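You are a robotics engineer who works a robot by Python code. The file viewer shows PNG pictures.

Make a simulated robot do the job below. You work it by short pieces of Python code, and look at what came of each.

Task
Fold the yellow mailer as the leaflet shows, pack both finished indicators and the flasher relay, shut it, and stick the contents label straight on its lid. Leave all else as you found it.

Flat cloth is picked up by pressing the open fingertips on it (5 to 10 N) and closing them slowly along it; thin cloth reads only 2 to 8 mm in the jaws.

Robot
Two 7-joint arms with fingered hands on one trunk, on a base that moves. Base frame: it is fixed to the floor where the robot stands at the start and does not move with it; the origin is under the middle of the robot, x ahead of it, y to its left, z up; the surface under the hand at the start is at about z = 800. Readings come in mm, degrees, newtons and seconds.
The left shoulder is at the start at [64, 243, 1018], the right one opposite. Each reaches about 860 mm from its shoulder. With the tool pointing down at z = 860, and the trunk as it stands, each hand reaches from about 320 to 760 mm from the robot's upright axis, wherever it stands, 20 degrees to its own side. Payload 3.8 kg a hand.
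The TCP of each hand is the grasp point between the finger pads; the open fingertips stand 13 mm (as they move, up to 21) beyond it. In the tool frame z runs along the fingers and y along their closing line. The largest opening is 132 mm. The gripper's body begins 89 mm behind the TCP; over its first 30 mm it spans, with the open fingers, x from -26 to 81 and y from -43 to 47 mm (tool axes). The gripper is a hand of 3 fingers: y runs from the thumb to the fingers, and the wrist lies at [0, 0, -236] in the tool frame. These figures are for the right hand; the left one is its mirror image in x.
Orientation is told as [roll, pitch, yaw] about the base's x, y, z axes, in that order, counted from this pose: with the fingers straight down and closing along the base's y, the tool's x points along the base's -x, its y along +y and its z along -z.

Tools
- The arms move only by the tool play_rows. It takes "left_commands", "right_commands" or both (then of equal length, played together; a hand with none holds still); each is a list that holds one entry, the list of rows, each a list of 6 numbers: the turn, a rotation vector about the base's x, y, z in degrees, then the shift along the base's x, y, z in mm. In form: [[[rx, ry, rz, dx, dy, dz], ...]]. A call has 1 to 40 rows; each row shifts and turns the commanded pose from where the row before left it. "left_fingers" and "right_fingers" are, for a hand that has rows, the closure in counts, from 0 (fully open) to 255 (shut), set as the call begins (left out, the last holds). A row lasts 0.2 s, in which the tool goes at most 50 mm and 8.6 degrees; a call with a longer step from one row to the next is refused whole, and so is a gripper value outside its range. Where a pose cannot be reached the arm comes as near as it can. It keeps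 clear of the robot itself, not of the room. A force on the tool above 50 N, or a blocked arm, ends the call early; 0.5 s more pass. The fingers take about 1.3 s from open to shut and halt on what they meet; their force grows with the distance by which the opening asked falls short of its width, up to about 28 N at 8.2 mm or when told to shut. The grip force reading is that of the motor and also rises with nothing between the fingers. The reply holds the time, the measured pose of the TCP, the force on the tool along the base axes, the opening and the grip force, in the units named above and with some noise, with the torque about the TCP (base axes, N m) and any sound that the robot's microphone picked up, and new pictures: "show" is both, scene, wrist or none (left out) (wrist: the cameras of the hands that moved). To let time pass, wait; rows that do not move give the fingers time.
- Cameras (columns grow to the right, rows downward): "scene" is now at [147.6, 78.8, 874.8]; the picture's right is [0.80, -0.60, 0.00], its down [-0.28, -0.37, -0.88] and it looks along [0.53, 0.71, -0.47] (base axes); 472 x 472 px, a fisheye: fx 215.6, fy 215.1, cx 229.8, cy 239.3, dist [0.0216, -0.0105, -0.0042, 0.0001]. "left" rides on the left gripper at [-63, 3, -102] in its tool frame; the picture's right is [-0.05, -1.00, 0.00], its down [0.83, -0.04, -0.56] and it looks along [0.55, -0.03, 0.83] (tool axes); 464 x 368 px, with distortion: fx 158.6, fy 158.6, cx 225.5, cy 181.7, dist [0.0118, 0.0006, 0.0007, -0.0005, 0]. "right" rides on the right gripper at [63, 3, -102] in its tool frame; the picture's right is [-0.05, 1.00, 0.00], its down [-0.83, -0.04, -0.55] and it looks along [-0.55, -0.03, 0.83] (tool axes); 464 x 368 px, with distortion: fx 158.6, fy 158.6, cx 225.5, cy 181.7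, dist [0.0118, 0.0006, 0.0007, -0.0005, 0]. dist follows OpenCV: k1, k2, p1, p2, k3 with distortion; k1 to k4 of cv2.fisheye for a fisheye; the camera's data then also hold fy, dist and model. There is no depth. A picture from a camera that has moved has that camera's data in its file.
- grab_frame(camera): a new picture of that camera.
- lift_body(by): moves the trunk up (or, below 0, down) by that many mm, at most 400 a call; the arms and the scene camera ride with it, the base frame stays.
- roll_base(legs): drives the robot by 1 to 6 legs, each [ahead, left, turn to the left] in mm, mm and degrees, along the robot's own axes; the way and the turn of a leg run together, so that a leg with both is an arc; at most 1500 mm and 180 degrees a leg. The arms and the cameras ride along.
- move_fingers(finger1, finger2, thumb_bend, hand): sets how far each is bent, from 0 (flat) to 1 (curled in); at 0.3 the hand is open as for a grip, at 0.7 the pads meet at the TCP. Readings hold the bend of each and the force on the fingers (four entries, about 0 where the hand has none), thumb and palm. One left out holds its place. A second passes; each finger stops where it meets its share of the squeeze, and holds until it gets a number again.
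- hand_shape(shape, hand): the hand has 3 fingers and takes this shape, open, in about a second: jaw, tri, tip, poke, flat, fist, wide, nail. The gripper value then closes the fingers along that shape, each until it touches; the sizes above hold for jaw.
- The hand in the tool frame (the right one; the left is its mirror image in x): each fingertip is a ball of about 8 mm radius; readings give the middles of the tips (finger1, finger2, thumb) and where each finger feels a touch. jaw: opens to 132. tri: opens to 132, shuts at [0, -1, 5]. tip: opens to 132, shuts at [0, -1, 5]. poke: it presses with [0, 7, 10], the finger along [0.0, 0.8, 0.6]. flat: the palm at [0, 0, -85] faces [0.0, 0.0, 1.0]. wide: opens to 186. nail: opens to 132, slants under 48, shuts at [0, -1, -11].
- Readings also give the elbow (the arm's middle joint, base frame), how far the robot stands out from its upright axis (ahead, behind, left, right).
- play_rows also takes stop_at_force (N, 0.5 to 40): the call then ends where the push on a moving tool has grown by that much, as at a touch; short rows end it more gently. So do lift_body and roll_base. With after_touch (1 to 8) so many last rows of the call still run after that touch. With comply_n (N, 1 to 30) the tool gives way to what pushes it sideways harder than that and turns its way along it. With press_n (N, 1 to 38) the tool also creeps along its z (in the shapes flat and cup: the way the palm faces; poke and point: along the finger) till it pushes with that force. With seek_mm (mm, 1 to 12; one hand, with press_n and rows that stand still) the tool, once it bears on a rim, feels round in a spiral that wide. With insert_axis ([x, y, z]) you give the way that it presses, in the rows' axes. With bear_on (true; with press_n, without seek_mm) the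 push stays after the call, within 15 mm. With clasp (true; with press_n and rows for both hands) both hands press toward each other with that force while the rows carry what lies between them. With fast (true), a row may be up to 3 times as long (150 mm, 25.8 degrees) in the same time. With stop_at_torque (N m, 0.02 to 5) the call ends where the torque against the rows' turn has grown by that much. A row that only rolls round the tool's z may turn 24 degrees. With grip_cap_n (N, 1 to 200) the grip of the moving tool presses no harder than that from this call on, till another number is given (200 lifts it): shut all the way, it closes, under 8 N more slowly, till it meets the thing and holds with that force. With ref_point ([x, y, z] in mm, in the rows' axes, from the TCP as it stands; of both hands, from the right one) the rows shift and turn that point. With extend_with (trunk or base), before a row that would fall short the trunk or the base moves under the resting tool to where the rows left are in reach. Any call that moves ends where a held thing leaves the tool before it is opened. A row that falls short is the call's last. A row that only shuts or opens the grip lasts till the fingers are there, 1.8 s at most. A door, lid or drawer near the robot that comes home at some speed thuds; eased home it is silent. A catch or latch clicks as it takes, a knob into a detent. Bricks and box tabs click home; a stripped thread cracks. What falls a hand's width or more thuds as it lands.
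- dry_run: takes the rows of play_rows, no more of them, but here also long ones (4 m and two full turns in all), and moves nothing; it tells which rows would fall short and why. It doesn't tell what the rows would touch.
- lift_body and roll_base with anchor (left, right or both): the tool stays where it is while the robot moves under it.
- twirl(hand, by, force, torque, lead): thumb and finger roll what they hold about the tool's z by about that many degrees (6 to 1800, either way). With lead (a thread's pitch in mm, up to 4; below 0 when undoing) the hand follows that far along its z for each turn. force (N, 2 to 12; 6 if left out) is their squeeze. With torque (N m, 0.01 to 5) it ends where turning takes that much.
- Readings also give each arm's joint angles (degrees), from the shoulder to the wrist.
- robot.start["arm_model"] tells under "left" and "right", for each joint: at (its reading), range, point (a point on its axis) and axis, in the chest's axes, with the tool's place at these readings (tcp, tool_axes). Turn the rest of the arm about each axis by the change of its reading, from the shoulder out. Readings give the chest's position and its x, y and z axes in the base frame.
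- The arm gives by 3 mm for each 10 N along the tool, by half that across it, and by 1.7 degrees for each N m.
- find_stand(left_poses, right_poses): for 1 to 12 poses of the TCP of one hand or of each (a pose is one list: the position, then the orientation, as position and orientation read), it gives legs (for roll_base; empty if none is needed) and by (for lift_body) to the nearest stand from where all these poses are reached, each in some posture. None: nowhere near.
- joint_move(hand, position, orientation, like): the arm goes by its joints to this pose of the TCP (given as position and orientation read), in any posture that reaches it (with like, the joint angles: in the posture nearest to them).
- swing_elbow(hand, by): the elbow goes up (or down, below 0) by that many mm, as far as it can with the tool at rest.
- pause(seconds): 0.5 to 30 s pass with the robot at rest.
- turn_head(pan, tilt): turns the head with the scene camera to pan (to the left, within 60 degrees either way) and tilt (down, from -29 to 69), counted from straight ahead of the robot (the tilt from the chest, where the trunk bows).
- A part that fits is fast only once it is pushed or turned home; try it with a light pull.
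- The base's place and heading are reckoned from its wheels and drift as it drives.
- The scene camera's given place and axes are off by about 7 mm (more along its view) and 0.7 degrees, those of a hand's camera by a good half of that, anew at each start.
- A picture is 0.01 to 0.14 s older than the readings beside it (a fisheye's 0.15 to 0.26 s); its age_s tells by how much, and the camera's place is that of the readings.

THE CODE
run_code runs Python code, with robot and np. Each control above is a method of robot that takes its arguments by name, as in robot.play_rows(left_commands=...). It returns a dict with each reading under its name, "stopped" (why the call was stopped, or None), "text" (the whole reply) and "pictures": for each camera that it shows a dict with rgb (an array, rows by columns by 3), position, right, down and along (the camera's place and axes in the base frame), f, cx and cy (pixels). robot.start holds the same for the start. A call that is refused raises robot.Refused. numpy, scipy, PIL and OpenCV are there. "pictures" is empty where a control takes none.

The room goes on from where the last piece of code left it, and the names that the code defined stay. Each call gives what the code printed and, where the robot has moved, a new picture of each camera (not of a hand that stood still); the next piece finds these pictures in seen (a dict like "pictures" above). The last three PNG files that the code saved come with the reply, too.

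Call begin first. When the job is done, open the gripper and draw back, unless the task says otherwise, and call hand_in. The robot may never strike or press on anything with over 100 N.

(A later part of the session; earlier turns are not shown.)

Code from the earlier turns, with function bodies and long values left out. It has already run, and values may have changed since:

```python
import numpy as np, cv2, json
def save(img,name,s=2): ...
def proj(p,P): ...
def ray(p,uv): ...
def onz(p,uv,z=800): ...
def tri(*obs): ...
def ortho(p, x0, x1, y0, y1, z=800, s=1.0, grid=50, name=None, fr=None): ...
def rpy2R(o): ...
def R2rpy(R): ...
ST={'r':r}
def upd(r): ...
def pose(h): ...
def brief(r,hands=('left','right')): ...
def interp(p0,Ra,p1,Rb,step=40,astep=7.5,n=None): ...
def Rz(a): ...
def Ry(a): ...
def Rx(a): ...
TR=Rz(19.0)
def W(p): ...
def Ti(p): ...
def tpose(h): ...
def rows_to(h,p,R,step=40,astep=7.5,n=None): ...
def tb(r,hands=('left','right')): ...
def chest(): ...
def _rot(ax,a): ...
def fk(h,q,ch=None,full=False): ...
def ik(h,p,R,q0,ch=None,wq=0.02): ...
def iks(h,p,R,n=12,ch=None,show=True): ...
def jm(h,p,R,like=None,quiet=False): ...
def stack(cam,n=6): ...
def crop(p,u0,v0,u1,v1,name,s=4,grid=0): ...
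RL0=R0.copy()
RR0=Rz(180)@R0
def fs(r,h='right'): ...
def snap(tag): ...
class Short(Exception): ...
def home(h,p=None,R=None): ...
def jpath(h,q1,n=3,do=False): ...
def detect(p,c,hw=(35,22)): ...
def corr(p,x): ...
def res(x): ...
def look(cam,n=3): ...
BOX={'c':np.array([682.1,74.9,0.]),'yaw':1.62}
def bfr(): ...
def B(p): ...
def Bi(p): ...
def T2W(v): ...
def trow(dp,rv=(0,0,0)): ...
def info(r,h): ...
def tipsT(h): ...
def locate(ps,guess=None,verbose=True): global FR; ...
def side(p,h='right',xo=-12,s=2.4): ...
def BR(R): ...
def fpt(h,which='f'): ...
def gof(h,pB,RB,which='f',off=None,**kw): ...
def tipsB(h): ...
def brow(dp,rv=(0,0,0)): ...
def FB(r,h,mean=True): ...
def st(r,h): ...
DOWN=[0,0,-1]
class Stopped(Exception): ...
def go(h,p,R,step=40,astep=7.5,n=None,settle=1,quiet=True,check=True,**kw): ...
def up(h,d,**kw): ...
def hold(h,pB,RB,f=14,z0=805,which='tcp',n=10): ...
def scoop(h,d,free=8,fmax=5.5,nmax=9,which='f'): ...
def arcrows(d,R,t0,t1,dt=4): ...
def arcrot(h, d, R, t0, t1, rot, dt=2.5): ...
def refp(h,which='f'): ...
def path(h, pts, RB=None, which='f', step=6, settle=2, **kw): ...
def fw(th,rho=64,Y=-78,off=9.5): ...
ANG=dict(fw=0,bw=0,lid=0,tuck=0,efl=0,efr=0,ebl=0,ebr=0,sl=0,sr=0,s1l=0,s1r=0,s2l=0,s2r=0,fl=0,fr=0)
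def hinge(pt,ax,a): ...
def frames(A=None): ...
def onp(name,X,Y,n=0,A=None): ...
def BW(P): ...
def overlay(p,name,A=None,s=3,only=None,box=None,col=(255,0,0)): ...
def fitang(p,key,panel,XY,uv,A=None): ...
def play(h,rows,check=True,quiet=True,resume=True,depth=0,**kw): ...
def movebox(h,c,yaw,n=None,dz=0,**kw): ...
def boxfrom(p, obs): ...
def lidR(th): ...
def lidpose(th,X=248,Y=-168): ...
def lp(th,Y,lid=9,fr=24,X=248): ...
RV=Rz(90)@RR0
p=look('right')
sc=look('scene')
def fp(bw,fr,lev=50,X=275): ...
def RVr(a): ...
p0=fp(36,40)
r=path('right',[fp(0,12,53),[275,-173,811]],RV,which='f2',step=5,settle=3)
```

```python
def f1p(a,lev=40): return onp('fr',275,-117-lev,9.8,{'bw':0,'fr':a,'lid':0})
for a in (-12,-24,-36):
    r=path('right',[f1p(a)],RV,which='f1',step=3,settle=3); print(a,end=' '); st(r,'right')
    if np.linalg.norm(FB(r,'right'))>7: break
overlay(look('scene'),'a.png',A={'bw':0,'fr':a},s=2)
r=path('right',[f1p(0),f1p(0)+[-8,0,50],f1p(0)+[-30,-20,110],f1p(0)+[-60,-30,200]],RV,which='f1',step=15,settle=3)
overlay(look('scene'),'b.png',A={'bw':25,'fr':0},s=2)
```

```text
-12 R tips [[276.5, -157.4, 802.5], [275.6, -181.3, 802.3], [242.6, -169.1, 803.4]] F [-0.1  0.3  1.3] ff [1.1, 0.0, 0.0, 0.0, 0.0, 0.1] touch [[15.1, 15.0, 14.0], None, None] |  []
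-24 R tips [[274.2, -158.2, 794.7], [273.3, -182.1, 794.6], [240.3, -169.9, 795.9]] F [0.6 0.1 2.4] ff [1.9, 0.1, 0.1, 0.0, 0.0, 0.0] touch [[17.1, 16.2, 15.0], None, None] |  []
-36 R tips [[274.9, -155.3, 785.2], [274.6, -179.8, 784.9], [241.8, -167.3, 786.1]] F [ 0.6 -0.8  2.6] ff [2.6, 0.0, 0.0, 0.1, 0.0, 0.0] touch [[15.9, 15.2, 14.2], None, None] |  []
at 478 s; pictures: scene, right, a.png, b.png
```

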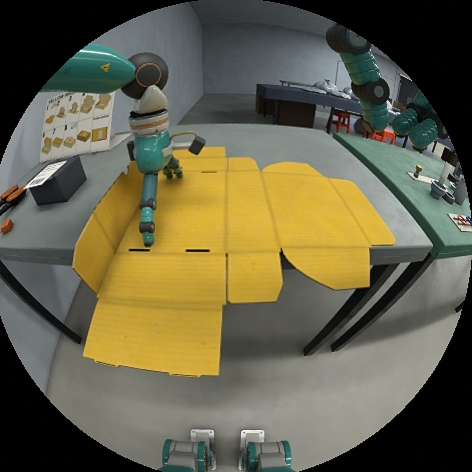

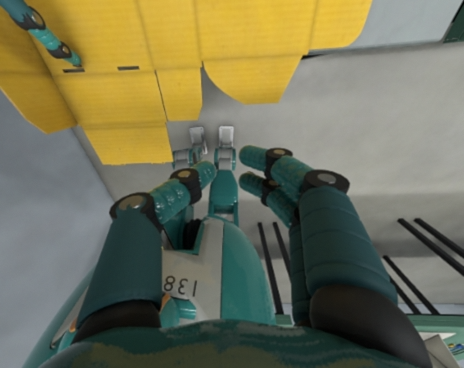

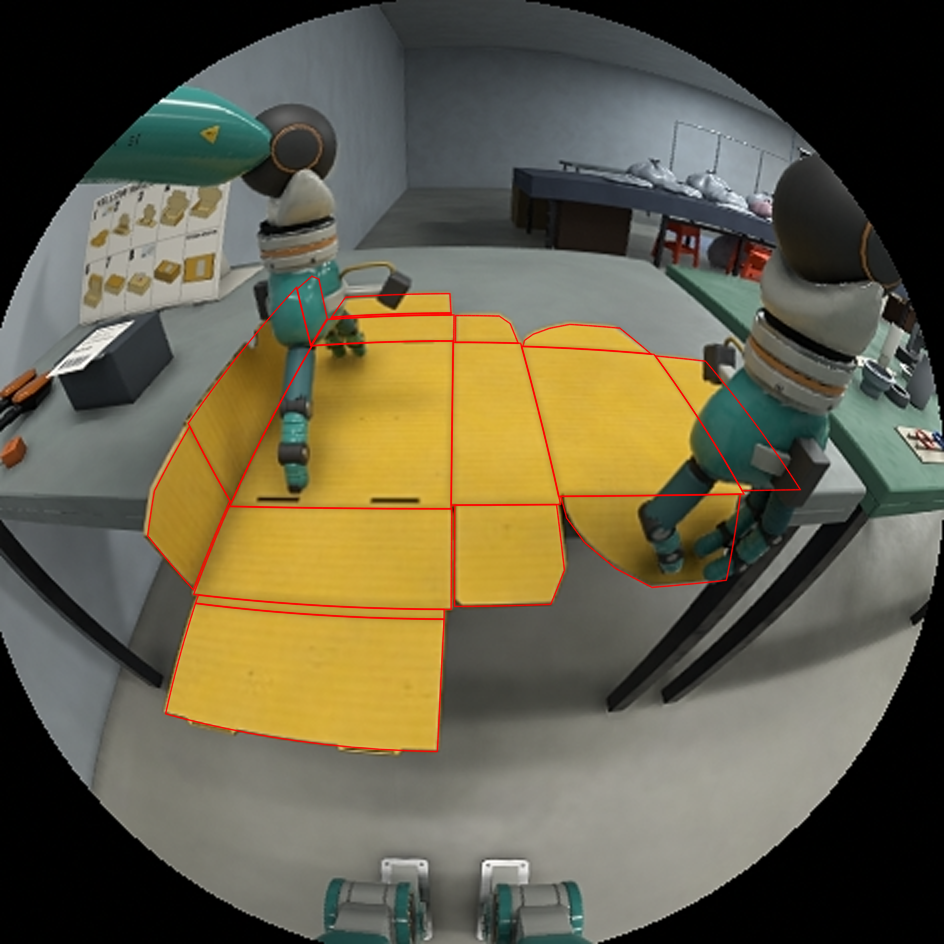

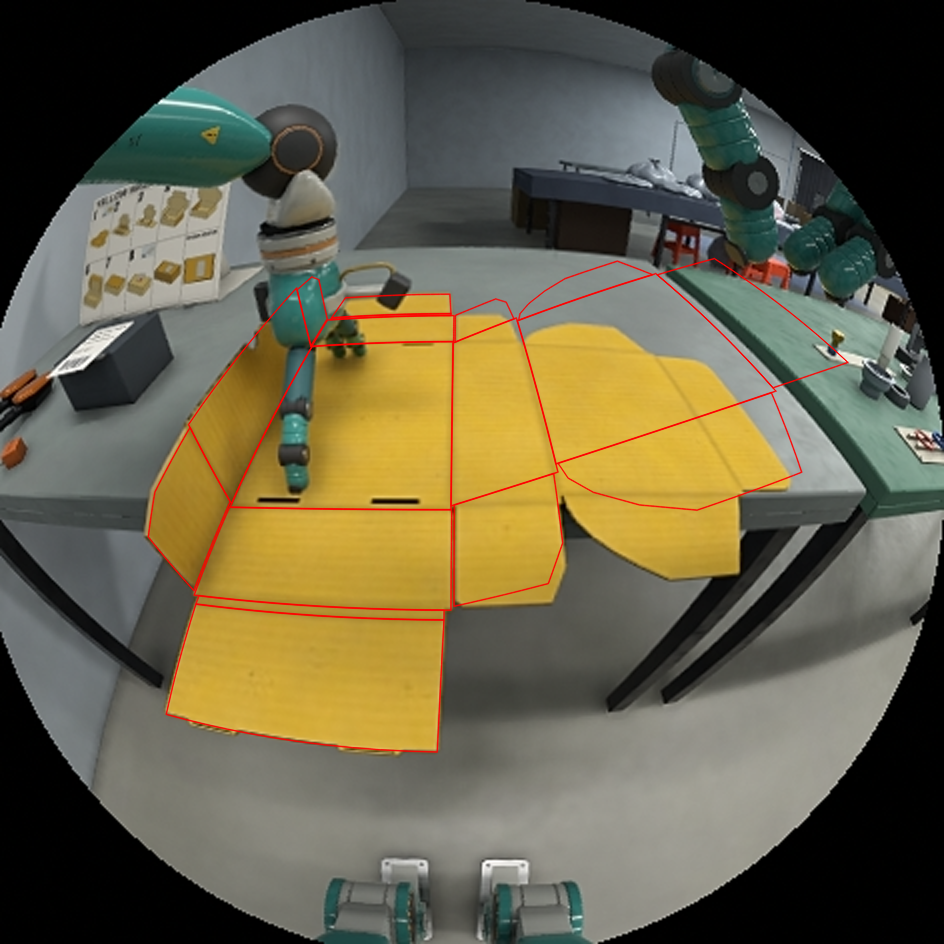

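```python
ANG.update(bw=0,fr=-15)
def toolR(z,xhint,h):
    z=np.array(z,float); z/=np.linalg.norm(z); x=np.array(xhint,float); x-=z*(x@z); x/=np.linalg.norm(x)
    return np.stack([x,np.cross(z,x),z],1)
c,C=chest()
def chs(dx,dz=0):
    pitch=9.4+(-dz)*(31-9.4)/150
    return (c+T2W([dx+(-dz)*0.4,0,dz]),TR@Ry(pitch))
save_c=BOX['c'].copy(); BOX['c']=save_c+[-22,0,0]
for cam in (-1,1):
  for dx,dz in ((-120,0),(-150,-60)):
    print('cam',cam,'dx',dx,dz)
    Rb0=toolR([-0.42,0.83,0.36],[0,0,cam],'right'); w='f2' if cam==-1 else 'f1'
    best=None
    o=iks('right',B(onp('bw',148,-115,-9.5,{'bw':0}))-BR(Rb0)@fpt('right',w),BR(Rb0),n=10,ch=chs(dx,dz),show=False)
    for m,q,el in o[:4]:
        s_=str(np.round(q).astype(int).tolist())+' el '+str(np.round(el)); 
        for th in (30,60,90,128):
            R=BR(Ry(-th)@Rb0); q,e,ea=ik('right',B(onp('bw',148,-115,-9.5,{'bw':th}))-R@fpt('right',w),R,q,ch=chs(dx,dz))
            if th in(60,128): s_+=' -> '+str(np.round(q).astype(int).tolist())+str(round(e))
        print('  ',round(m),s_)
BOX['c']=save_c
```

```text
cam -1 dx -120 0
   29 [53, 24, -111, 58, 102, 86, -111] el [  42. -309.  951.] -> [97, 33, -141, 108, 143, 77, -169]0 -> [133, 13, -147, 93, 149, 1, -172]26
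   23 [16, 0, -8, 57, -18, 51, -72] el [-127. -231.  858.] -> [23, 35, -42, 108, -19, -22, -87]0 -> [58, 19, -66, 104, -4, -90, -133]0
   20 [24, 17, -46, 57, -144, -54, 81] el [ -81. -307.  876.] -> [12, 15, -21, 107, -152, 24, 26]0 -> [7, -23, -7, 107, -164, 41, -62]25
   15 [16, -8, 7, 57, -39, 55, -63] el [-130. -195.  860.] -> [26, 39, -47, 108, -27, -24, -75]0 -> [63, 21, -72, 104, 0, -91, -126]0
cam -1 dx -150 -60
   48 [30, 25, -43, 77, 46, 43, -109] el [ -94. -347.  821.] -> [26, 25, -23, 116, 15, -32, -130]0 -> [60, 13, -48, 109, -10, -96, -153]0
   27 [20, 4, -10, 76, -17, 37, -69] el [-156. -251.  790.] -> [36, 42, -40, 117, -10, -31, -88]0 -> [76, 25, -65, 109, 6, -97, -130]0
   24 [72, 33, -118, 77, 111, 91, -119] el [  80. -332.  947.] -> [115, 40, -143, 117, 146, 76, -169]0 -> [140, 12, -133, 109, 44, -60, -62]0
   23 [28, 23, -39, 77, -141, -41, 75] el [-105. -337.  814.] -> [22, 13, -14, 116, -154, 37, 27]0 -> [100, 30, -90, 110, -156, 89, 75]0
cam 1 dx -120 0
   45 [37, 22, -77, 59, -108, -68, -115] el [ -25. -318.  904.] -> [9, 12, -22, 105, -152, 20, -159]0 -> [88, 24, -103, 107, -163, 86, -93]0
   42 [30, 20, -64, 59, -122, -61, -111] el [ -53. -313.  888.] -> [9, 12, -22, 105, -152, 20, -159]0 -> [88, 24, -103, 107, -163, 86, -93]0
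   35 [47, 23, -99, 59, -88, -80, -116] el [  18. -309.  931.] -> [93, 29, -141, 105, -36, -80, -170]0 -> [154, -23, -147, 118, 33, -44, -172]71
   33 [49, 22, -103, 59, 96, 82, 64] el [  27. -305.  936.] -> [78, 42, -119, 106, 135, 66, -7]0 -> [37, 10, -50, 106, 159, 84, -154]0
cam 1 dx -150 -60
   46 [47, 33, -75, 79, -100, -63, -126] el [ -17. -362.  864.] -> [111, 36, -142, 115, -33, -79, -171]0 -> [170, -23, -147, 122, 36, -44, -172]70
   45 [35, 27, -55, 78, -119, -49, -120] el [ -72. -349.  830.] -> [19, 9, -15, 114, -154, 34, -158]0 -> [93, 32, -89, 113, -162, 92, -106]0
   42 [56, 34, -90, 79, -88, -73, -127] el [  21. -357.  891.] -> [111, 35, -142, 115, -33, -79, -171]0 -> [170, -23, -147, 122, 36, -44, -172]70
   35 [62, 34, -100, 79, 99, 80, 54] el [  46. -346.  910.] -> [93, 50, -117, 116, 141, 65, -11]0 -> [51, 11, -45, 112, 164, 93, -159]0
at 478 s; pictures: none, as the robot has not moved
```

```python
r=play('right',[[0]*6]*3,right_fingers=215)
r=upd(robot.move_fingers(hand='right',thumb_bend=0.0)); r=upd(robot.pause(seconds=1.5)); fs(r)
def lp2(th,Y=-134):
    e=min(th,30)/30; return onp('fr',250,Y,-9.5,{'bw':th,'lid':9*e,'fr':-8+12*e})
def lR2(th): return Ry(-0.28*th)@Rz(25*min(th,24)/24)@Rx(52)@RR0
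def plan(h,pts,RB,which='f',step=20,start=None):
    p0,Ra=pose(h); o=fpt(h,which); rows=[]
    for pt,Rb in zip(pts,RB):
        Rn=TR@BR(Rb); pk=W(B(pt))-Rn@o; rows+=interp(p0,Ra,pk,Rn,step=1000,astep=1000); p0,Ra=pk,Rn
    return [[float(a) for a in x] for x in rows]
pts=[[250,-215,900],[250,-215,778],[250,-134,778]]+[lp2(t) for t in range(0,85,12)]
Rs=[lR2(0)]*3+[lR2(t) for t in range(0,85,12)]
print(robot.dry_run(right_commands=[plan('right',pts,Rs,'f2')])['text'])
```

```text
fingers [[11.3, 19.6, 4.9], [-12.3, 18.5, 6.3], [0.2, -100.4, -12.2]] [0.64, 0.64, 0.25] [0.0, 0.0, 0.0, 0.1, 0.0, 0.0] 105.8 0.0 None
right hand would fall short: row 1, 2, 3, 4, 5, 6, 7, 8, 9, 10 (row 1: joint 4 at its end (1 is at the shoulder); short by 83.0 mm and 72.0 degrees; another posture of the arm reaches the last pose; with extend_with the robot looks for a place from which the rows are in reach)
right fingertips at the last pose, as now bent (base frame): [[309.0, 75.0, 978.0], [293.0, 92.0, 969.0], [329.0, 162.0, 1059.0]]
at 482 s; pictures: scene, right
```

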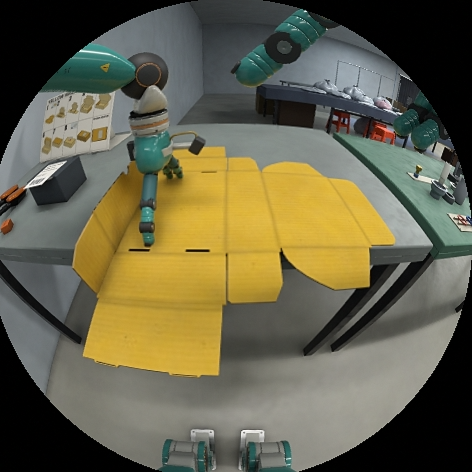

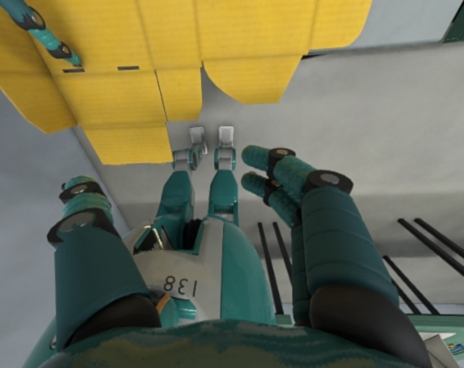

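```python
def lR2(th): return Ry(-0.28*th)@Rz(25*min(th,24)/24)@Rx(50)@RR0
pts=[[300,-160,930],[345,-142,860],[345,-142,764],[250,-140,764],[250,-134,778]]+[lp2(t) for t in range(0,85,12)]
Rs=[Rz(45)@Rx(25)@RR0,Rz(10)@Rx(45)@RR0]+[lR2(0)]*3+[lR2(t) for t in range(0,85,12)]
print(robot.dry_run(right_commands=[plan('right',pts,Rs,'f2')])['text'])
q=ST['r']['right_joint angles']
for pt,Rb in zip(pts,Rs):
    R=BR(Rb); q,e,ea=ik('right',B(pt)-R@fpt('right','f2'),R,q); print(np.round(q).astype(int),round(e),np.round(Ti(fk('right',q,full=True)[2][[3,5]])).tolist())
```

```text
right hand would fall short: row 3, 4, 5, 6, 7, 8, 9, 10 (row 3: joint 5 at its end (1 is at the shoulder); short by 56.0 mm and 7.0 degrees; another posture of the arm reaches the last pose; with extend_with the robot looks for a place from which the rows are in reach)
right fingertips at the last pose, as now bent (base frame): [[309.0, 76.0, 978.0], [293.0, 92.0, 969.0], [332.0, 164.0, 1056.0]]
[ 101   89 -104  135 -102   43   25] 0 [[91.0, -515.0, 1280.0], [234.0, -283.0, 1158.0]]
[  17   78  -36  142 -160   59   67] 0 [[-3.0, -551.0, 1099.0], [151.0, -300.0, 1045.0]]
[  -7  -23   21  129 -164   64  -38] 2 [[-125.0, -127.0, 879.0], [126.0, -282.0, 929.0]]
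[ -17  -23    5  127 -164   52  -36] 9 [[-166.0, -119.0, 892.0], [116.0, -219.0, 910.0]]
[ -15  -23    5  128 -164   55  -35] 10 [[-158.0, -120.0, 889.0], [121.0, -222.0, 922.0]]
[ -14  -23    6  130 -164   58  -34] 11 [[-154.0, -120.0, 888.0], [122.0, -225.0, 933.0]]
[  15   46  -30  138 -164   74   41] 7 [[-3.0, -460.0, 945.0], [165.0, -224.0, 1022.0]]
[  19   46  -31  142 -162   77   33] 0 [[17.0, -459.0, 950.0], [158.0, -215.0, 1050.0]]
[  23   34  -27  144 -164   94   24] 1 [[44.0, -402.0, 917.0], [159.0, -184.0, 1086.0]]
[  35   33  -34  144 -164  104   30] 2 [[104.0, -382.0, 937.0], [160.0, -148.0, 1115.0]]
[  61   44  -57  143 -153  104   58] 0 [[200.0, -394.0, 1055.0], [156.0, -109.0, 1135.0]]
[  81   41  -72  140 -143  103   73] 0 [[248.0, -350.0, 1137.0], [155.0, -66.0, 1150.0]]
[  94   35  -81  134 -136  102   81] 0 [[269.0, -295.0, 1192.0], [154.0, -21.0, 1157.0]]
at 482 s; pictures: scene
```

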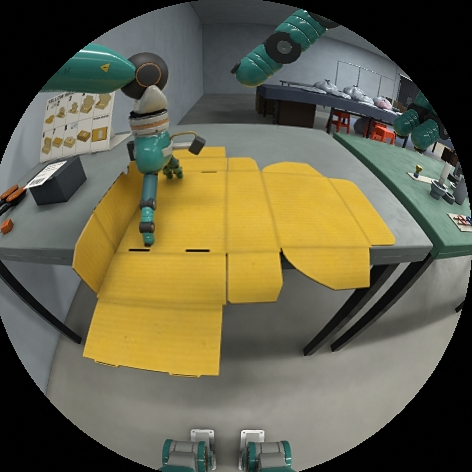

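```python
def lp3(th):
    e=min(th,30)/30; return onp('fr',299,-131,-9.5,{'bw':th,'lid':10*e,'fr':0})
def lR3(th): return Ry(-0.45*th)@Rz(90)@Rx(22)@RR0
pts=[[340,-133,860],[340,-133,777],[299,-132,777]]+[lp3(t) for t in range(0,85,12)]
Rs=[lR3(0)]*3+[lR3(t) for t in range(0,85,12)]
d=robot.dry_run(right_commands=[plan('right',pts,Rs,'f1')])['text']; print(d)
assert 'short' not in d
r=path('right',pts[:1],Rs[0],which='f1',step=25); st(r,'right')
r=path('right',pts[1:3],Rs[0],which='f1',step=8,stop_at_force=4); st(r,'right')
ts=np.linspace(0,24,7)
r=path('right',[lp3(t) for t in ts],[lR3(t) for t in ts],which='f1',step=10,settle=3); st(r,'right')
overlay(look('scene'),'a.png',A={'bw':24,'lid':8,'fr':0},s=2)
```

```text
every row is in reach
right fingertips at the last pose, as now bent (base frame): [[295.0, 97.0, 1017.0], [273.0, 89.0, 1016.0], [244.0, 205.0, 1001.0]]
R tips [[339.5, -131.2, 861.2], [338.0, -154.8, 860.4], [234.4, -142.2, 922.6]] F [0.1 0.2 0.1] ff [0.0, 0.0, 0.0, 0.1, 0.1, 0.0] touch None |  []
R tips [[300.2, -133.9, 777.3], [298.7, -157.5, 776.5], [195.1, -144.9, 838.7]] F [-0.1  0.1  0. ] ff [0.1, 0.0, 0.0, 0.1, 0.1, 0.0] touch None |  []
R tips [[275.5, -132.0, 896.2], [274.8, -155.4, 894.8], [161.2, -143.3, 938.0]] F [ 0.5 -0.3 -0.2] ff [0.1, 0.5, 0.0, 0.1, 0.1, 0.0] touch [None, [-11.8, 20.6, -5.8], None] |  []
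at 494 s; pictures: scene, right, a.png
```

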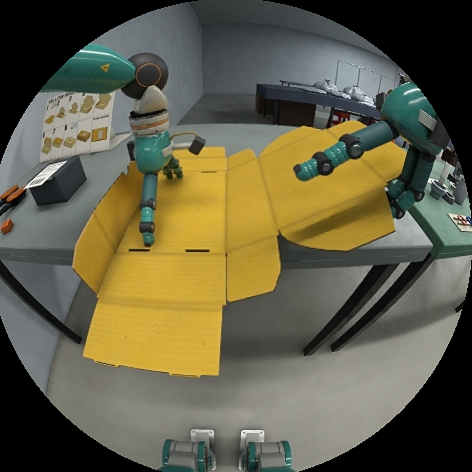

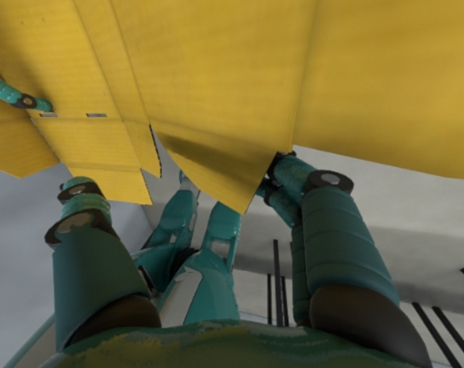

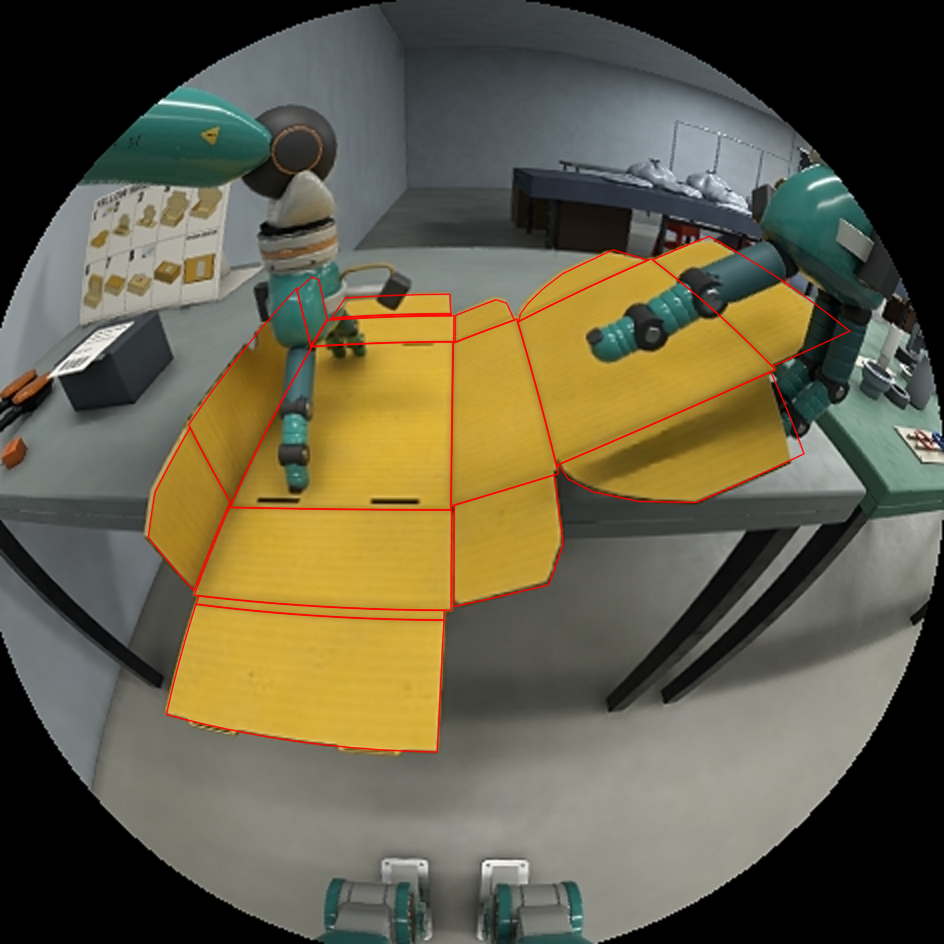

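```python
def lR3(th): return Ry(-0.45*th)@Rx(10)@Rz(90)@Rx(22)@RR0
def lp3(th): return onp('fr',297,-130,-10.5,{'bw':th,'lid':8,'fr':0})
for a,b in ((24,44),(44,64),(64,80)):
    ts=np.linspace(a,b,6)
    r=path('right',[lp3(t) for t in ts],[lR3(t) for t in ts],which='f1',step=12,settle=3); print(b,end=' '); st(r,'right')
    if b==64: overlay(look('scene'),'b.png',A={'bw':64,'lid':8,'fr':0},s=2)
overlay(look('scene'),'a.png',A={'bw':80,'lid':8,'fr':0},s=2)
```

```text
44 R tips [[231.4, -128.4, 955.2], [231.6, -151.8, 950.7], [112.0, -149.9, 975.5]] F [ 0.7  0.1 -1. ] ff [1.1, 0.0, 0.1, 0.1, 0.0, 0.0] touch [[12.2, 13.3, 1.4], None, None] |  []
64 R tips [[170.4, -130.9, 997.1], [171.7, -154.3, 992.9], [49.6, -154.0, 998.2]] F [ 1.6  0.3 -0.9] ff [1.3, 0.2, 0.0, 0.0, 0.0, 0.1] touch [[11.7, 14.2, 2.6], None, None] |  []
80 R tips [[113.7, -128.7, 1010.8], [115.3, -152.1, 1006.7], [-6.4, -150.7, 996.8]] F [ 1.  -0.2  0.1] ff [0.7, 0.2, 0.1, 0.0, 0.0, 0.1] touch [[11.5, 13.2, 4.2], None, None] |  []
at 503 s; pictures: scene, right, b.png, a.png
```

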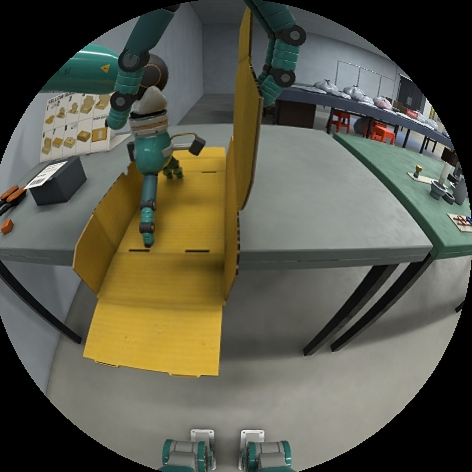

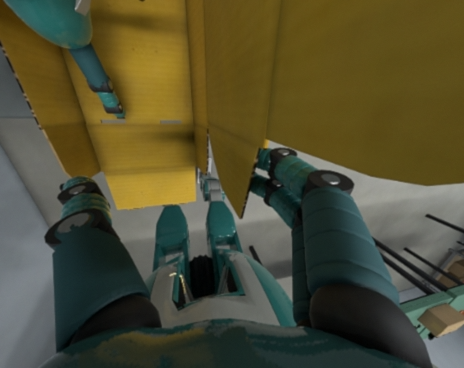

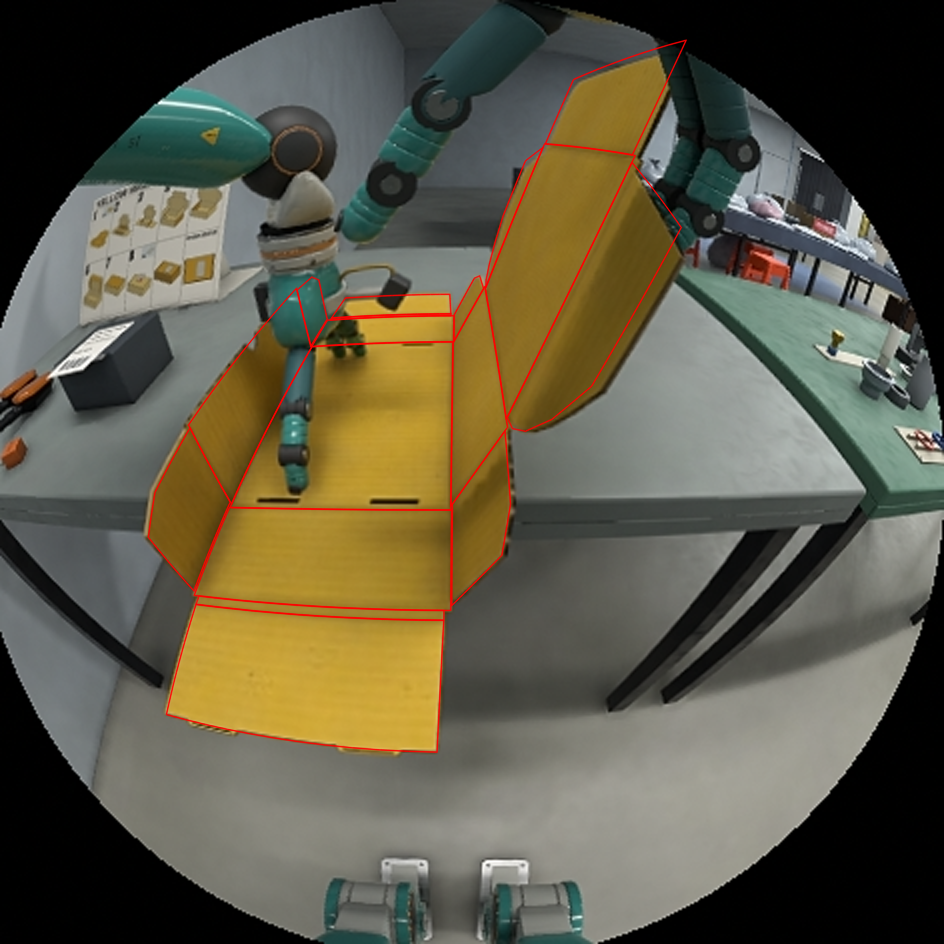

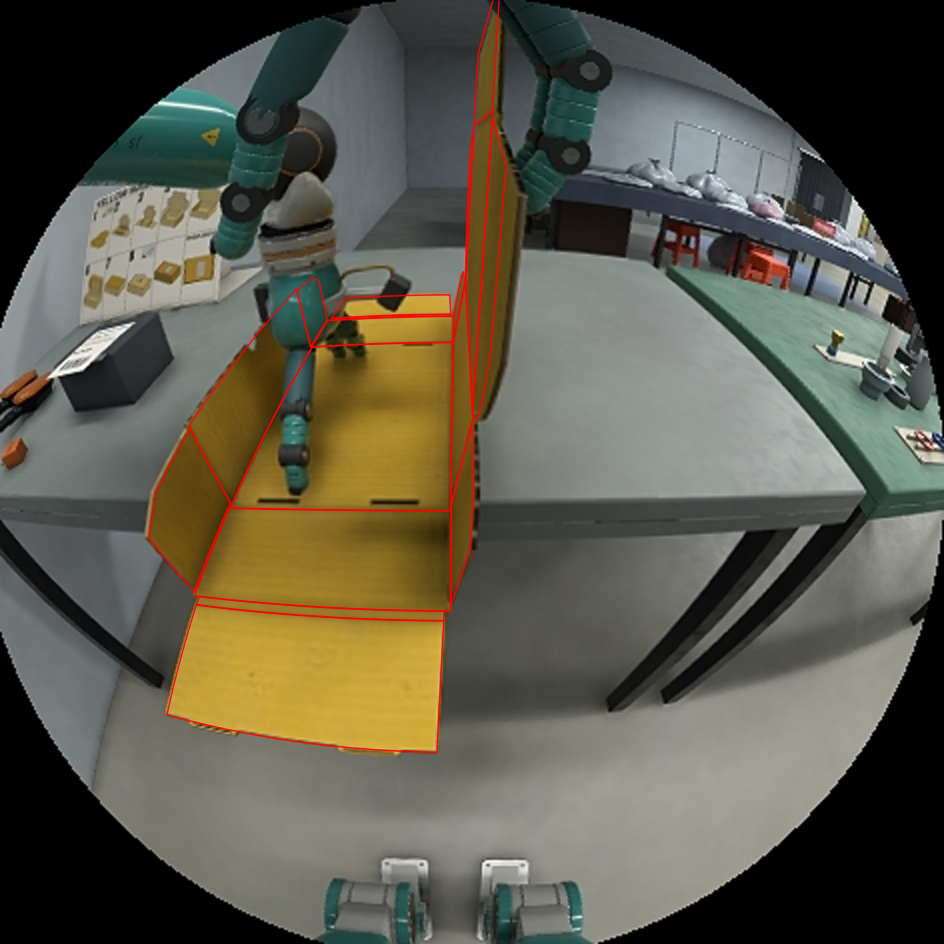

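```python
ts=np.linspace(80,94,5)
r=path('right',[lp3(t) for t in ts],[lR3(t) for t in ts],which='f1',step=10,settle=3); st(r,'right'); st(r,'left')
overlay(look('scene'),'b.png',A={'bw':92,'lid':11,'fr':-8},s=2)
ts=np.linspace(94,42,10)
r=path('right',[lp3(t) for t in ts],[lR3(t) for t in ts],which='f1',step=14,settle=3); st(r,'right')
overlay(look('scene'),'a.png',A={'bw':55,'lid':0,'fr':-12},s=2)
```

```text
R tips [[61.8, -130.9, 1012.9], [63.8, -154.3, 1009.0], [-56.3, -152.9, 986.7]] F [ 1.  -0.1  0.3] ff [0.6, 0.4, 0.0, 0.1, 0.0, 0.0] touch [[12.1, 13.3, 4.1], [-10.3, 12.1, 5.7], None] |  []
L tips [[-17.5, 100.2, 809.3], [-41.7, 99.7, 809.7], [-31.8, -104.8, 810.3]] F [-0.2 -0.8 18.8] ff [3.8, 5.8, 0.0, 0.0, 9.5, 0.0] touch [[-12.1, 103.2, -7.2], [12.3, 102.0, -7.1], [-0.7, -101.5, -8.6]] |  []
  (thing left tool in row 4 of 22 )
R tips [[236.0, -129.4, 950.0], [237.4, -153.4, 945.2], [118.1, -152.8, 971.5]] F [ 0.1 -0.1  0. ] ff [0.0, 0.0, 0.0, 0.0, 0.1, 0.0] touch None |  []
at 511 s; pictures: scene, right, b.png, a.png
```

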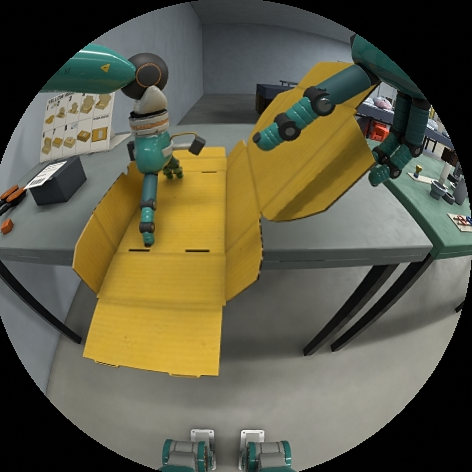

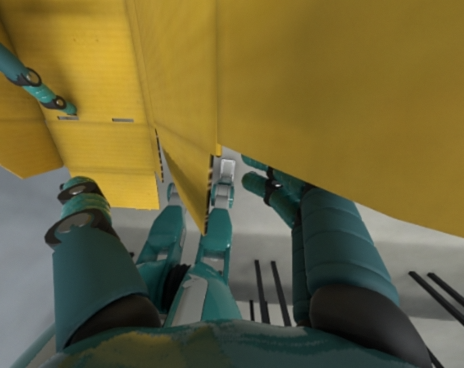

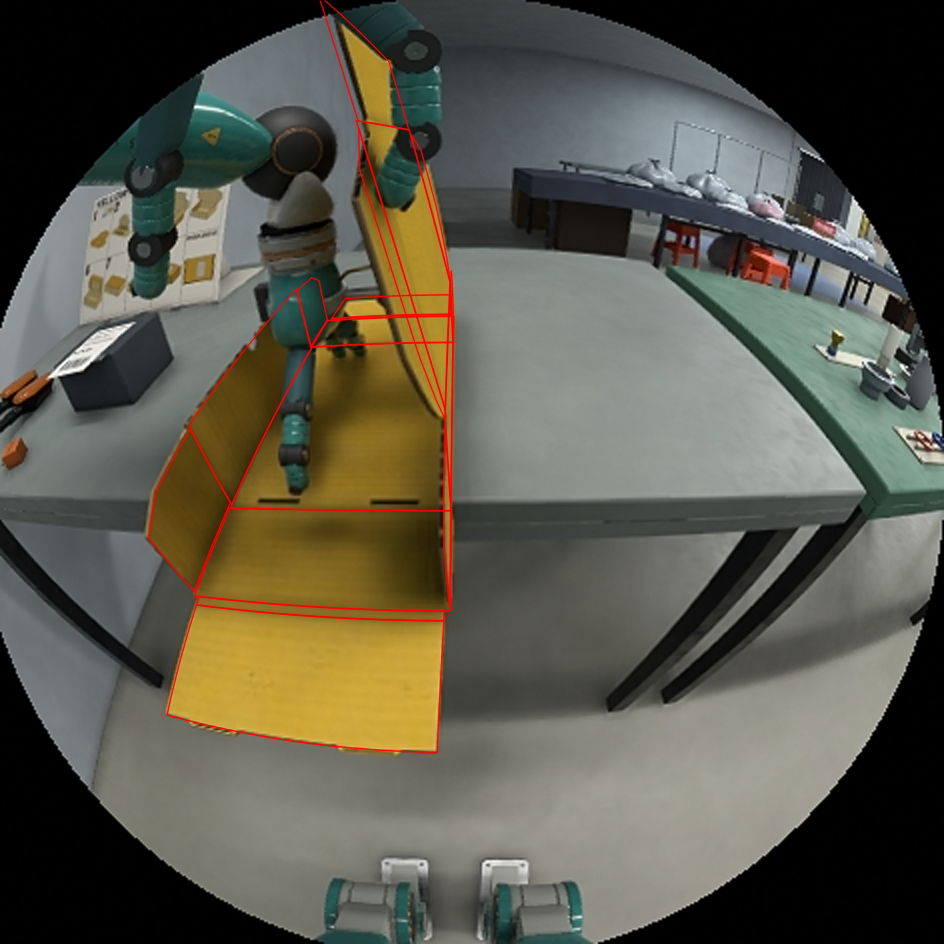

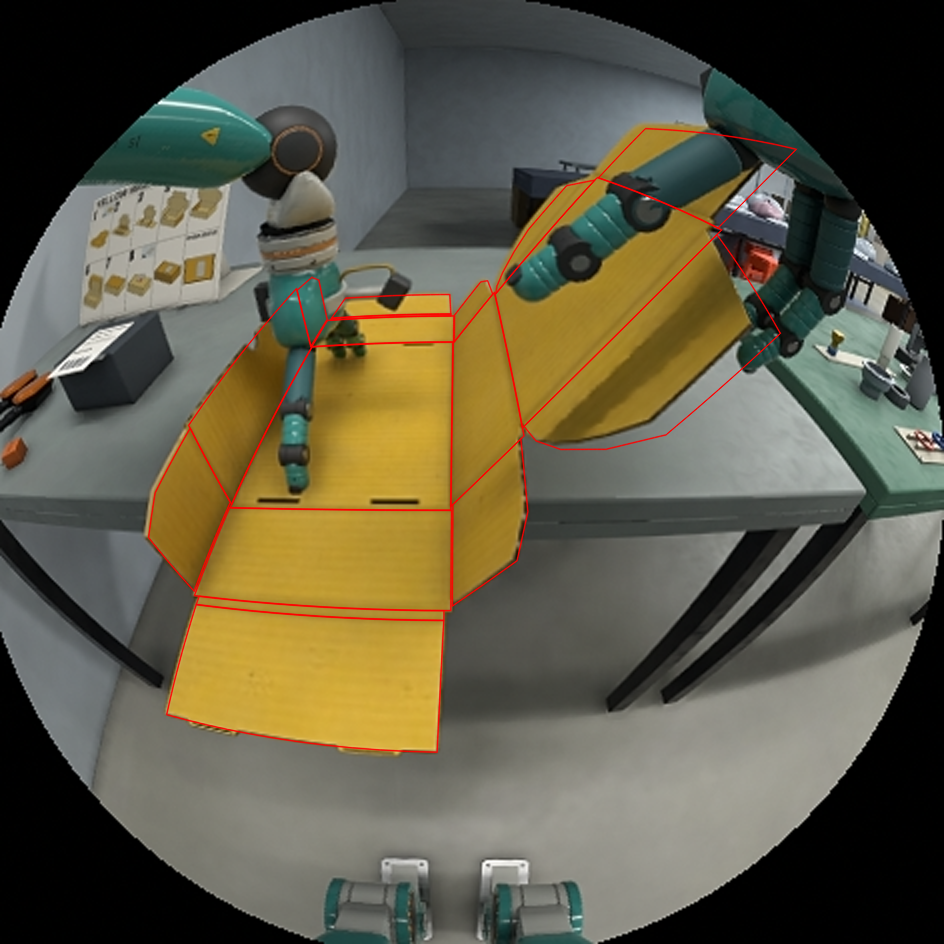

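```python
ANG.update(bw=55,lid=0,fr=6)
r=path('right',[[250,-150,945],[262,-215,965]],lR3(42),which='f1',step=10)
r=play('left',[[0]*6]*3,press_n=8,insert_axis=DOWN)
r=play('left',[trow([42/6,0,0])]*6+[[0]*6]*2,press_n=8,insert_axis=DOWN)
BOX['c'][0]+=38
up('left',130)
r=gof('left',[-45,0,945],Ry(-10)@RL0,which='tcp',settle=3)
p=look('left'); locate([p]); overlay(p,'a.png',s=2)
RFe=Ry(-45)@RL0
RPu=Rz(180)@Ry(-65)@RR0
print('fence'); o=iks('left',B([-100,0,812])-BR(RFe)@np.array([0,0,-13.]),BR(RFe),n=8)
print('push'); o=iks('right',B([135,0,850]),BR(RPu),n=8)
print(ST['r']['left_joint angles'],ST['r']['right_joint angles'])
```

```text
Traceback (most recent call last):
  File "code73", line 3, in <module>
    r=path('right',[[250,-150,945],[262,-215,965]],lR3(42),which='f1',step=10)
  File "code51", line 16, in path
    r=play(h,rows[i:i+40],**kw)
  File "code53", line 6, in play
    if 'fall short' in d['text']: raise Short(d['text'])
                                  ^^^^^^^^^^^^^^^^^^^^^^
Short: right hand would fall short: row 9, 10 (row 9: joint 4 at its end (1 is at the shoulder); short by 4.0 mm and 0.0 degrees; another posture of the arm reaches the last pose; with extend_with the robot looks for a place from which the rows are in reach)
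right fingertips at the last pose, as now bent (base frame): [[274.0, -92.0, 966.0], [252.0, -101.0, 961.0], [213.0, 11.0, 987.0]]
at 511 s; pictures: scene
```

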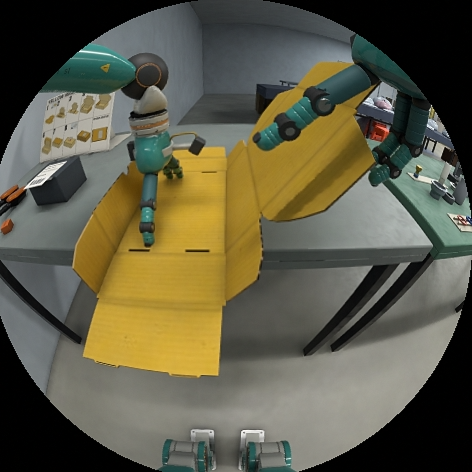

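```python
r=path('right',[[246,-140,955],[250,-145,1040],[260,-140,1085]],Ry(-10)@Rz(90)@Rx(22)@RR0,which='f1',step=14)
r=path('right',[[420,-110,1080]],Rz(90)@Rx(10)@RR0,which='f1',step=25); tb(r,('right',))
r=play('left',[[0]*6]*3,press_n=8,insert_axis=DOWN)
r=play('left',[trow([42/6,0,0])]*6+[[0]*6]*2,press_n=8,insert_axis=DOWN)
BOX['c'][0]+=38
up('left',130)
r=gof('left',[-45,0,945],Ry(-10)@RL0,which='tcp',settle=3)
p=look('left'); locate([p]); overlay(p,'a.png',s=2)
RFe=Ry(-45)@RL0
RPu=Rz(180)@Ry(-65)@RR0
print('fence'); o=iks('left',B([-100,0,812])-BR(RFe)@np.array([0,0,-13.]),BR(RFe),n=8)
print('push'); o=iks('right',B([135,0,850]),BR(RPu),n=8)
print(ST['r']['left_joint angles'],ST['r']['right_joint angles'])
```

```text
t 517.3 stopped: None
  right [ 324.7 -314.8 1088.9] [-1.010e+01  1.000e-01 -1.788e+02] F [ 0.3 -0.2  0.4] w 106.0 g 0.1 J [111, 92, -92, 108, -61, 84, -55]
  > right joints allow a turn about the tool's z of: [230.0, -120.0]
box [474.7  92.8] -88.93 n 4 res 1.0
fence
15 [90, 4, 132, 54, -64, -94, -49] elbow [ 258.  195. 1112.]
15 [90, 43, -132, 54, 16, 54, 148] elbow [ 246.  363. 1167.]
15 [90, 4, 132, 54, -64, -94, -49] elbow [ 259.  195. 1113.]
14 [83, 47, -115, 54, -3, 53, 158] elbow [ 232.  386. 1148.]
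8 [92, 41, -139, 54, -155, -55, -35] elbow [ 251.  352. 1173.]
push
15 [87, 35, -125, 52, -149, -59, -37] elbow [ 260. -317. 1142.]
15 [90, 33, -132, 51, 39, 61, 140] elbow [ 264. -305. 1149.]
14 [76, 39, -95, 52, -3, 56, 158] elbow [ 240. -349. 1101.]
14 [90, -4, 132, 51, -46, -101, -43] elbow [ 248. -147. 1102.]
[92.4, 47.1, -79.7, 73.5, -77.6, 76.7, -135.0] [111.3, 92.4, -91.7, 107.8, -61.2, 83.7, -54.7]
at 524 s; pictures: scene, right, left, a.png
```

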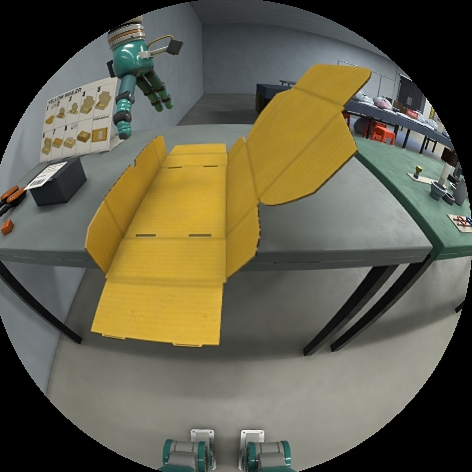

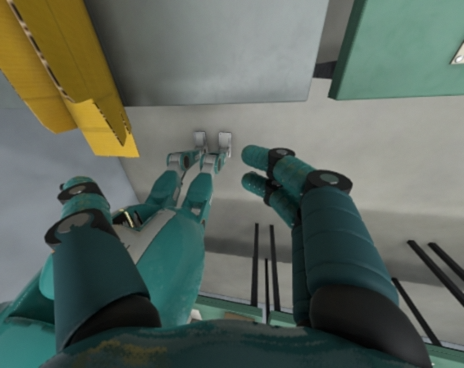

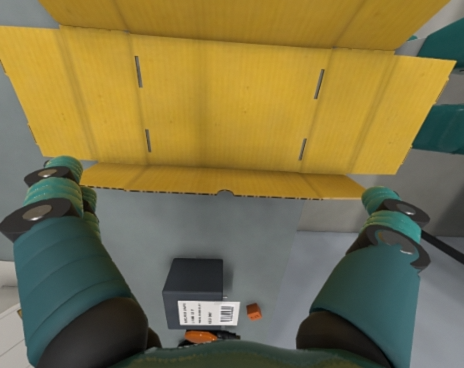

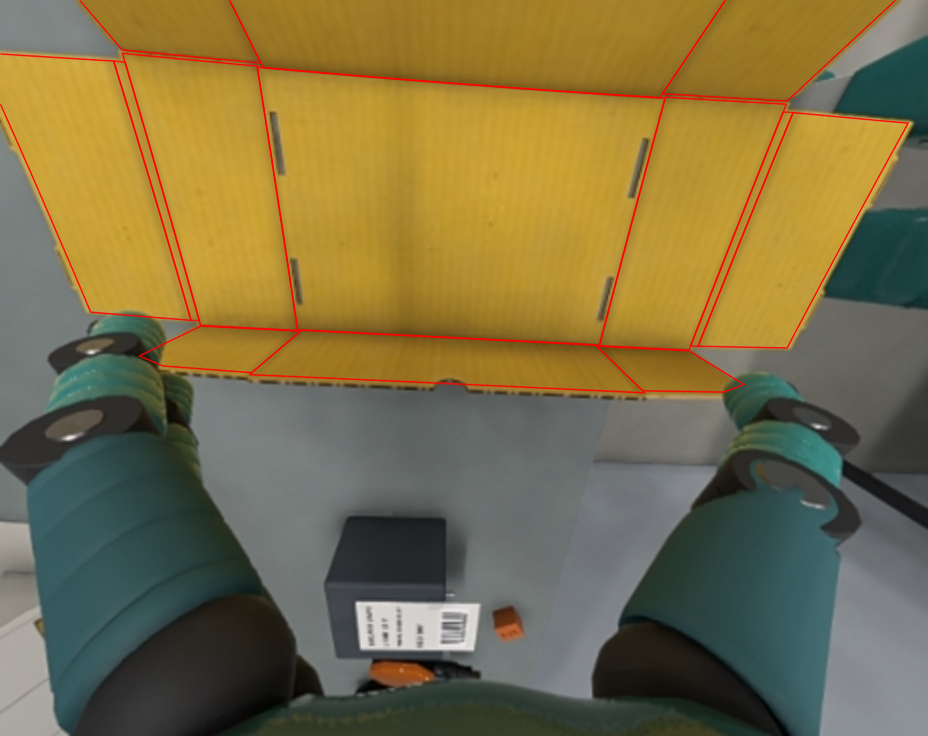

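```python
ANG['fw']=84
RFe=Ry(-33)@Rz(180)@RL0
RPu=Rz(180)@Ry(-60)@Rz(180)@RR0
r=upd(robot.move_fingers(hand='right',finger1=0.2,finger2=0.2,thumb_bend=0.2)); r=upd(robot.pause(seconds=1)); fs(r)
print('fence'); o=iks('left',B([-100,0,812])-BR(RFe)@np.array([0,0,-13.]),BR(RFe),n=8)
print('push'); o=iks('right',B([135,0,850]),BR(RPu),n=8)
ptsL=[[-90,0,960],[-110,0,950],[-125,0,900],[-110,0,805]]
RsL=[Rz(60)@RL0,Rz(120)@RL0,RFe,RFe]
print(robot.dry_run(left_commands=[plan('left',ptsL,RsL,'tcp')])['text'])
ptsR=[[330,0,1080],[310,0,945],[150,0,850],[85,0,860],[50,0,850]]
RsR=[Rz(180)@Ry(-30)@Rz(180)@RR0]+[RPu]*4
print(robot.dry_run(right_commands=[plan('right',ptsR,RsR,'tcp')])['text'])
```

```text
fingers [[12.1, 84.6, 0.1], [-12.9, 85.3, -0.1], [0.3, -85.1, -0.7]] [0.2, 0.2, 0.17] [0.0, 0.0, 0.1, 0.0, 0.0, 0.0] 155.3 0.0 None
fence
35 [52, 37, -30, 61, -98, 80, 16] elbow [ 180.  383. 1015.]
29 [50, 32, -21, 61, -106, 86, 15] elbow [176. 367. 998.]
27 [49, 30, -16, 61, -111, 88, 14] elbow [175. 359. 991.]
15 [95, 44, -132, 61, 0, 45, -18] elbow [ 250.  356. 1197.]
14 [95, -2, 133, 61, 108, 86, -48] elbow [ 256.  157. 1136.]
8 [52, 37, -31, 61, 83, -80, -164] elbow [ 180.  384. 1016.]
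push
38 [52, 24, -21, 55, -85, 77, 9] elbow [ 191. -317.  987.]
34 [51, 20, -13, 55, -93, 81, 9] elbow [ 187. -301.  977.]
33 [51, 19, -11, 55, -95, 82, 9] elbow [ 186. -297.  975.]
15 [93, 34, -132, 55, 34, 56, -37] elbow [ 266. -306. 1167.]
14 [93, -6, 133, 55, 130, 99, -43] elbow [ 247. -132. 1116.]
1 [51, 20, -13, 55, 86, -81, -171] elbow [ 187. -300.  977.]
every row is in reach
left fingertips at the last pose, as now bent (base frame): [[280.0, 326.0, 808.0], [286.0, 307.0, 821.0], [473.0, 388.0, 818.0]]
every row is in reach
right fingertips at the last pose, as now bent (base frame): [[358.0, 162.0, 841.0], [353.0, 173.0, 861.0], [515.0, 225.0, 851.0]]
at 526 s; pictures: scene, right
```

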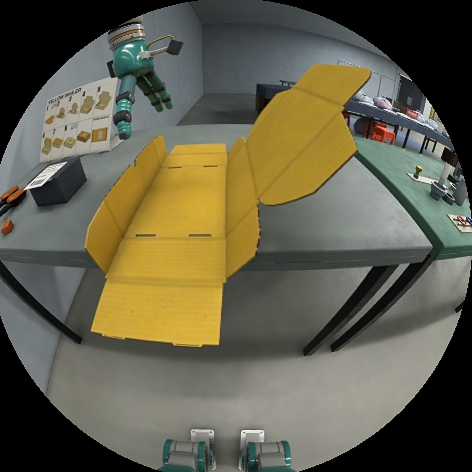

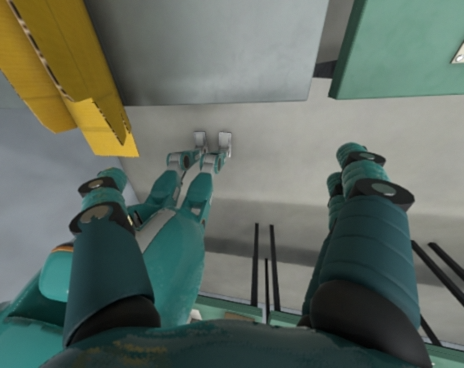

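```python
RFe=Rz(-2.8)@Ry(-33)@Rz(180)@RL0
RPu=Rz(182)@Ry(-60)@Rz(180)@RR0
r=path('left',ptsL[:3],[RsL[0],RsL[1],RFe],which='tcp',step=25); tb(r,('left',))
r=path('left',[[-112,102,850],[-108,102,819]],RFe,which='t',step=12); st(r,'left')
r=path('left',[[-98,102,818]],RFe,which='t',step=4); st(r,'left')
r=path('right',ptsR[:2],[RsR[0],RPu],which='tcp',step=25); tb(r,('right',))
r=path('right',[[160,0,858]],RPu,which='tcp',step=20,stop_at_force=5); st(r,'right')
```

```text
t 535.2 stopped: None
  left [470.7 216.6 899.6] [-0.3 33.3 88.2] F [0.3 0.1 0.1] w 184.1 g 0.1 J [80, 60, -81, 68, -52, 65, 11]
  > left joints allow a turn about the tool's z of: [190.0, -190.0]
L tips [[-126.3, -98.6, 809.7], [-107.3, -102.3, 822.2], [-109.1, 102.3, 818.8]] F [ 0.1  0.4 -0.1] ff [0.0, 0.0, 0.0, 0.0, 0.0, 0.0] touch None |  []
L tips [[-116.5, -102.4, 809.4], [-95.7, -102.6, 821.4], [-96.7, 102.0, 818.0]] F [0.1 0.2 0.5] ff [0.0, 0.0, 0.1, 0.0, 0.0, 0.2] touch None |  []
t 544.6 stopped: None
  right [ 478.6 -214.2  944.9] [ -0.3 -60.   93.4] F [-0.5 -0.5 -0.1] w 155.3 g 0.1 J [77, 57, -85, 51, -17, 76, -15]
  > right joints allow a turn about the tool's z of: [210.0, -170.0]
R tips [[170.4, -83.8, 847.5], [158.1, -84.8, 869.3], [159.1, 85.7, 857.2]] F [-0.2  0.1  0. ] ff [0.0, 0.0, 0.1, 0.1, 0.1, 0.0] touch None |  []
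at 552 s; pictures: scene, right, left
```

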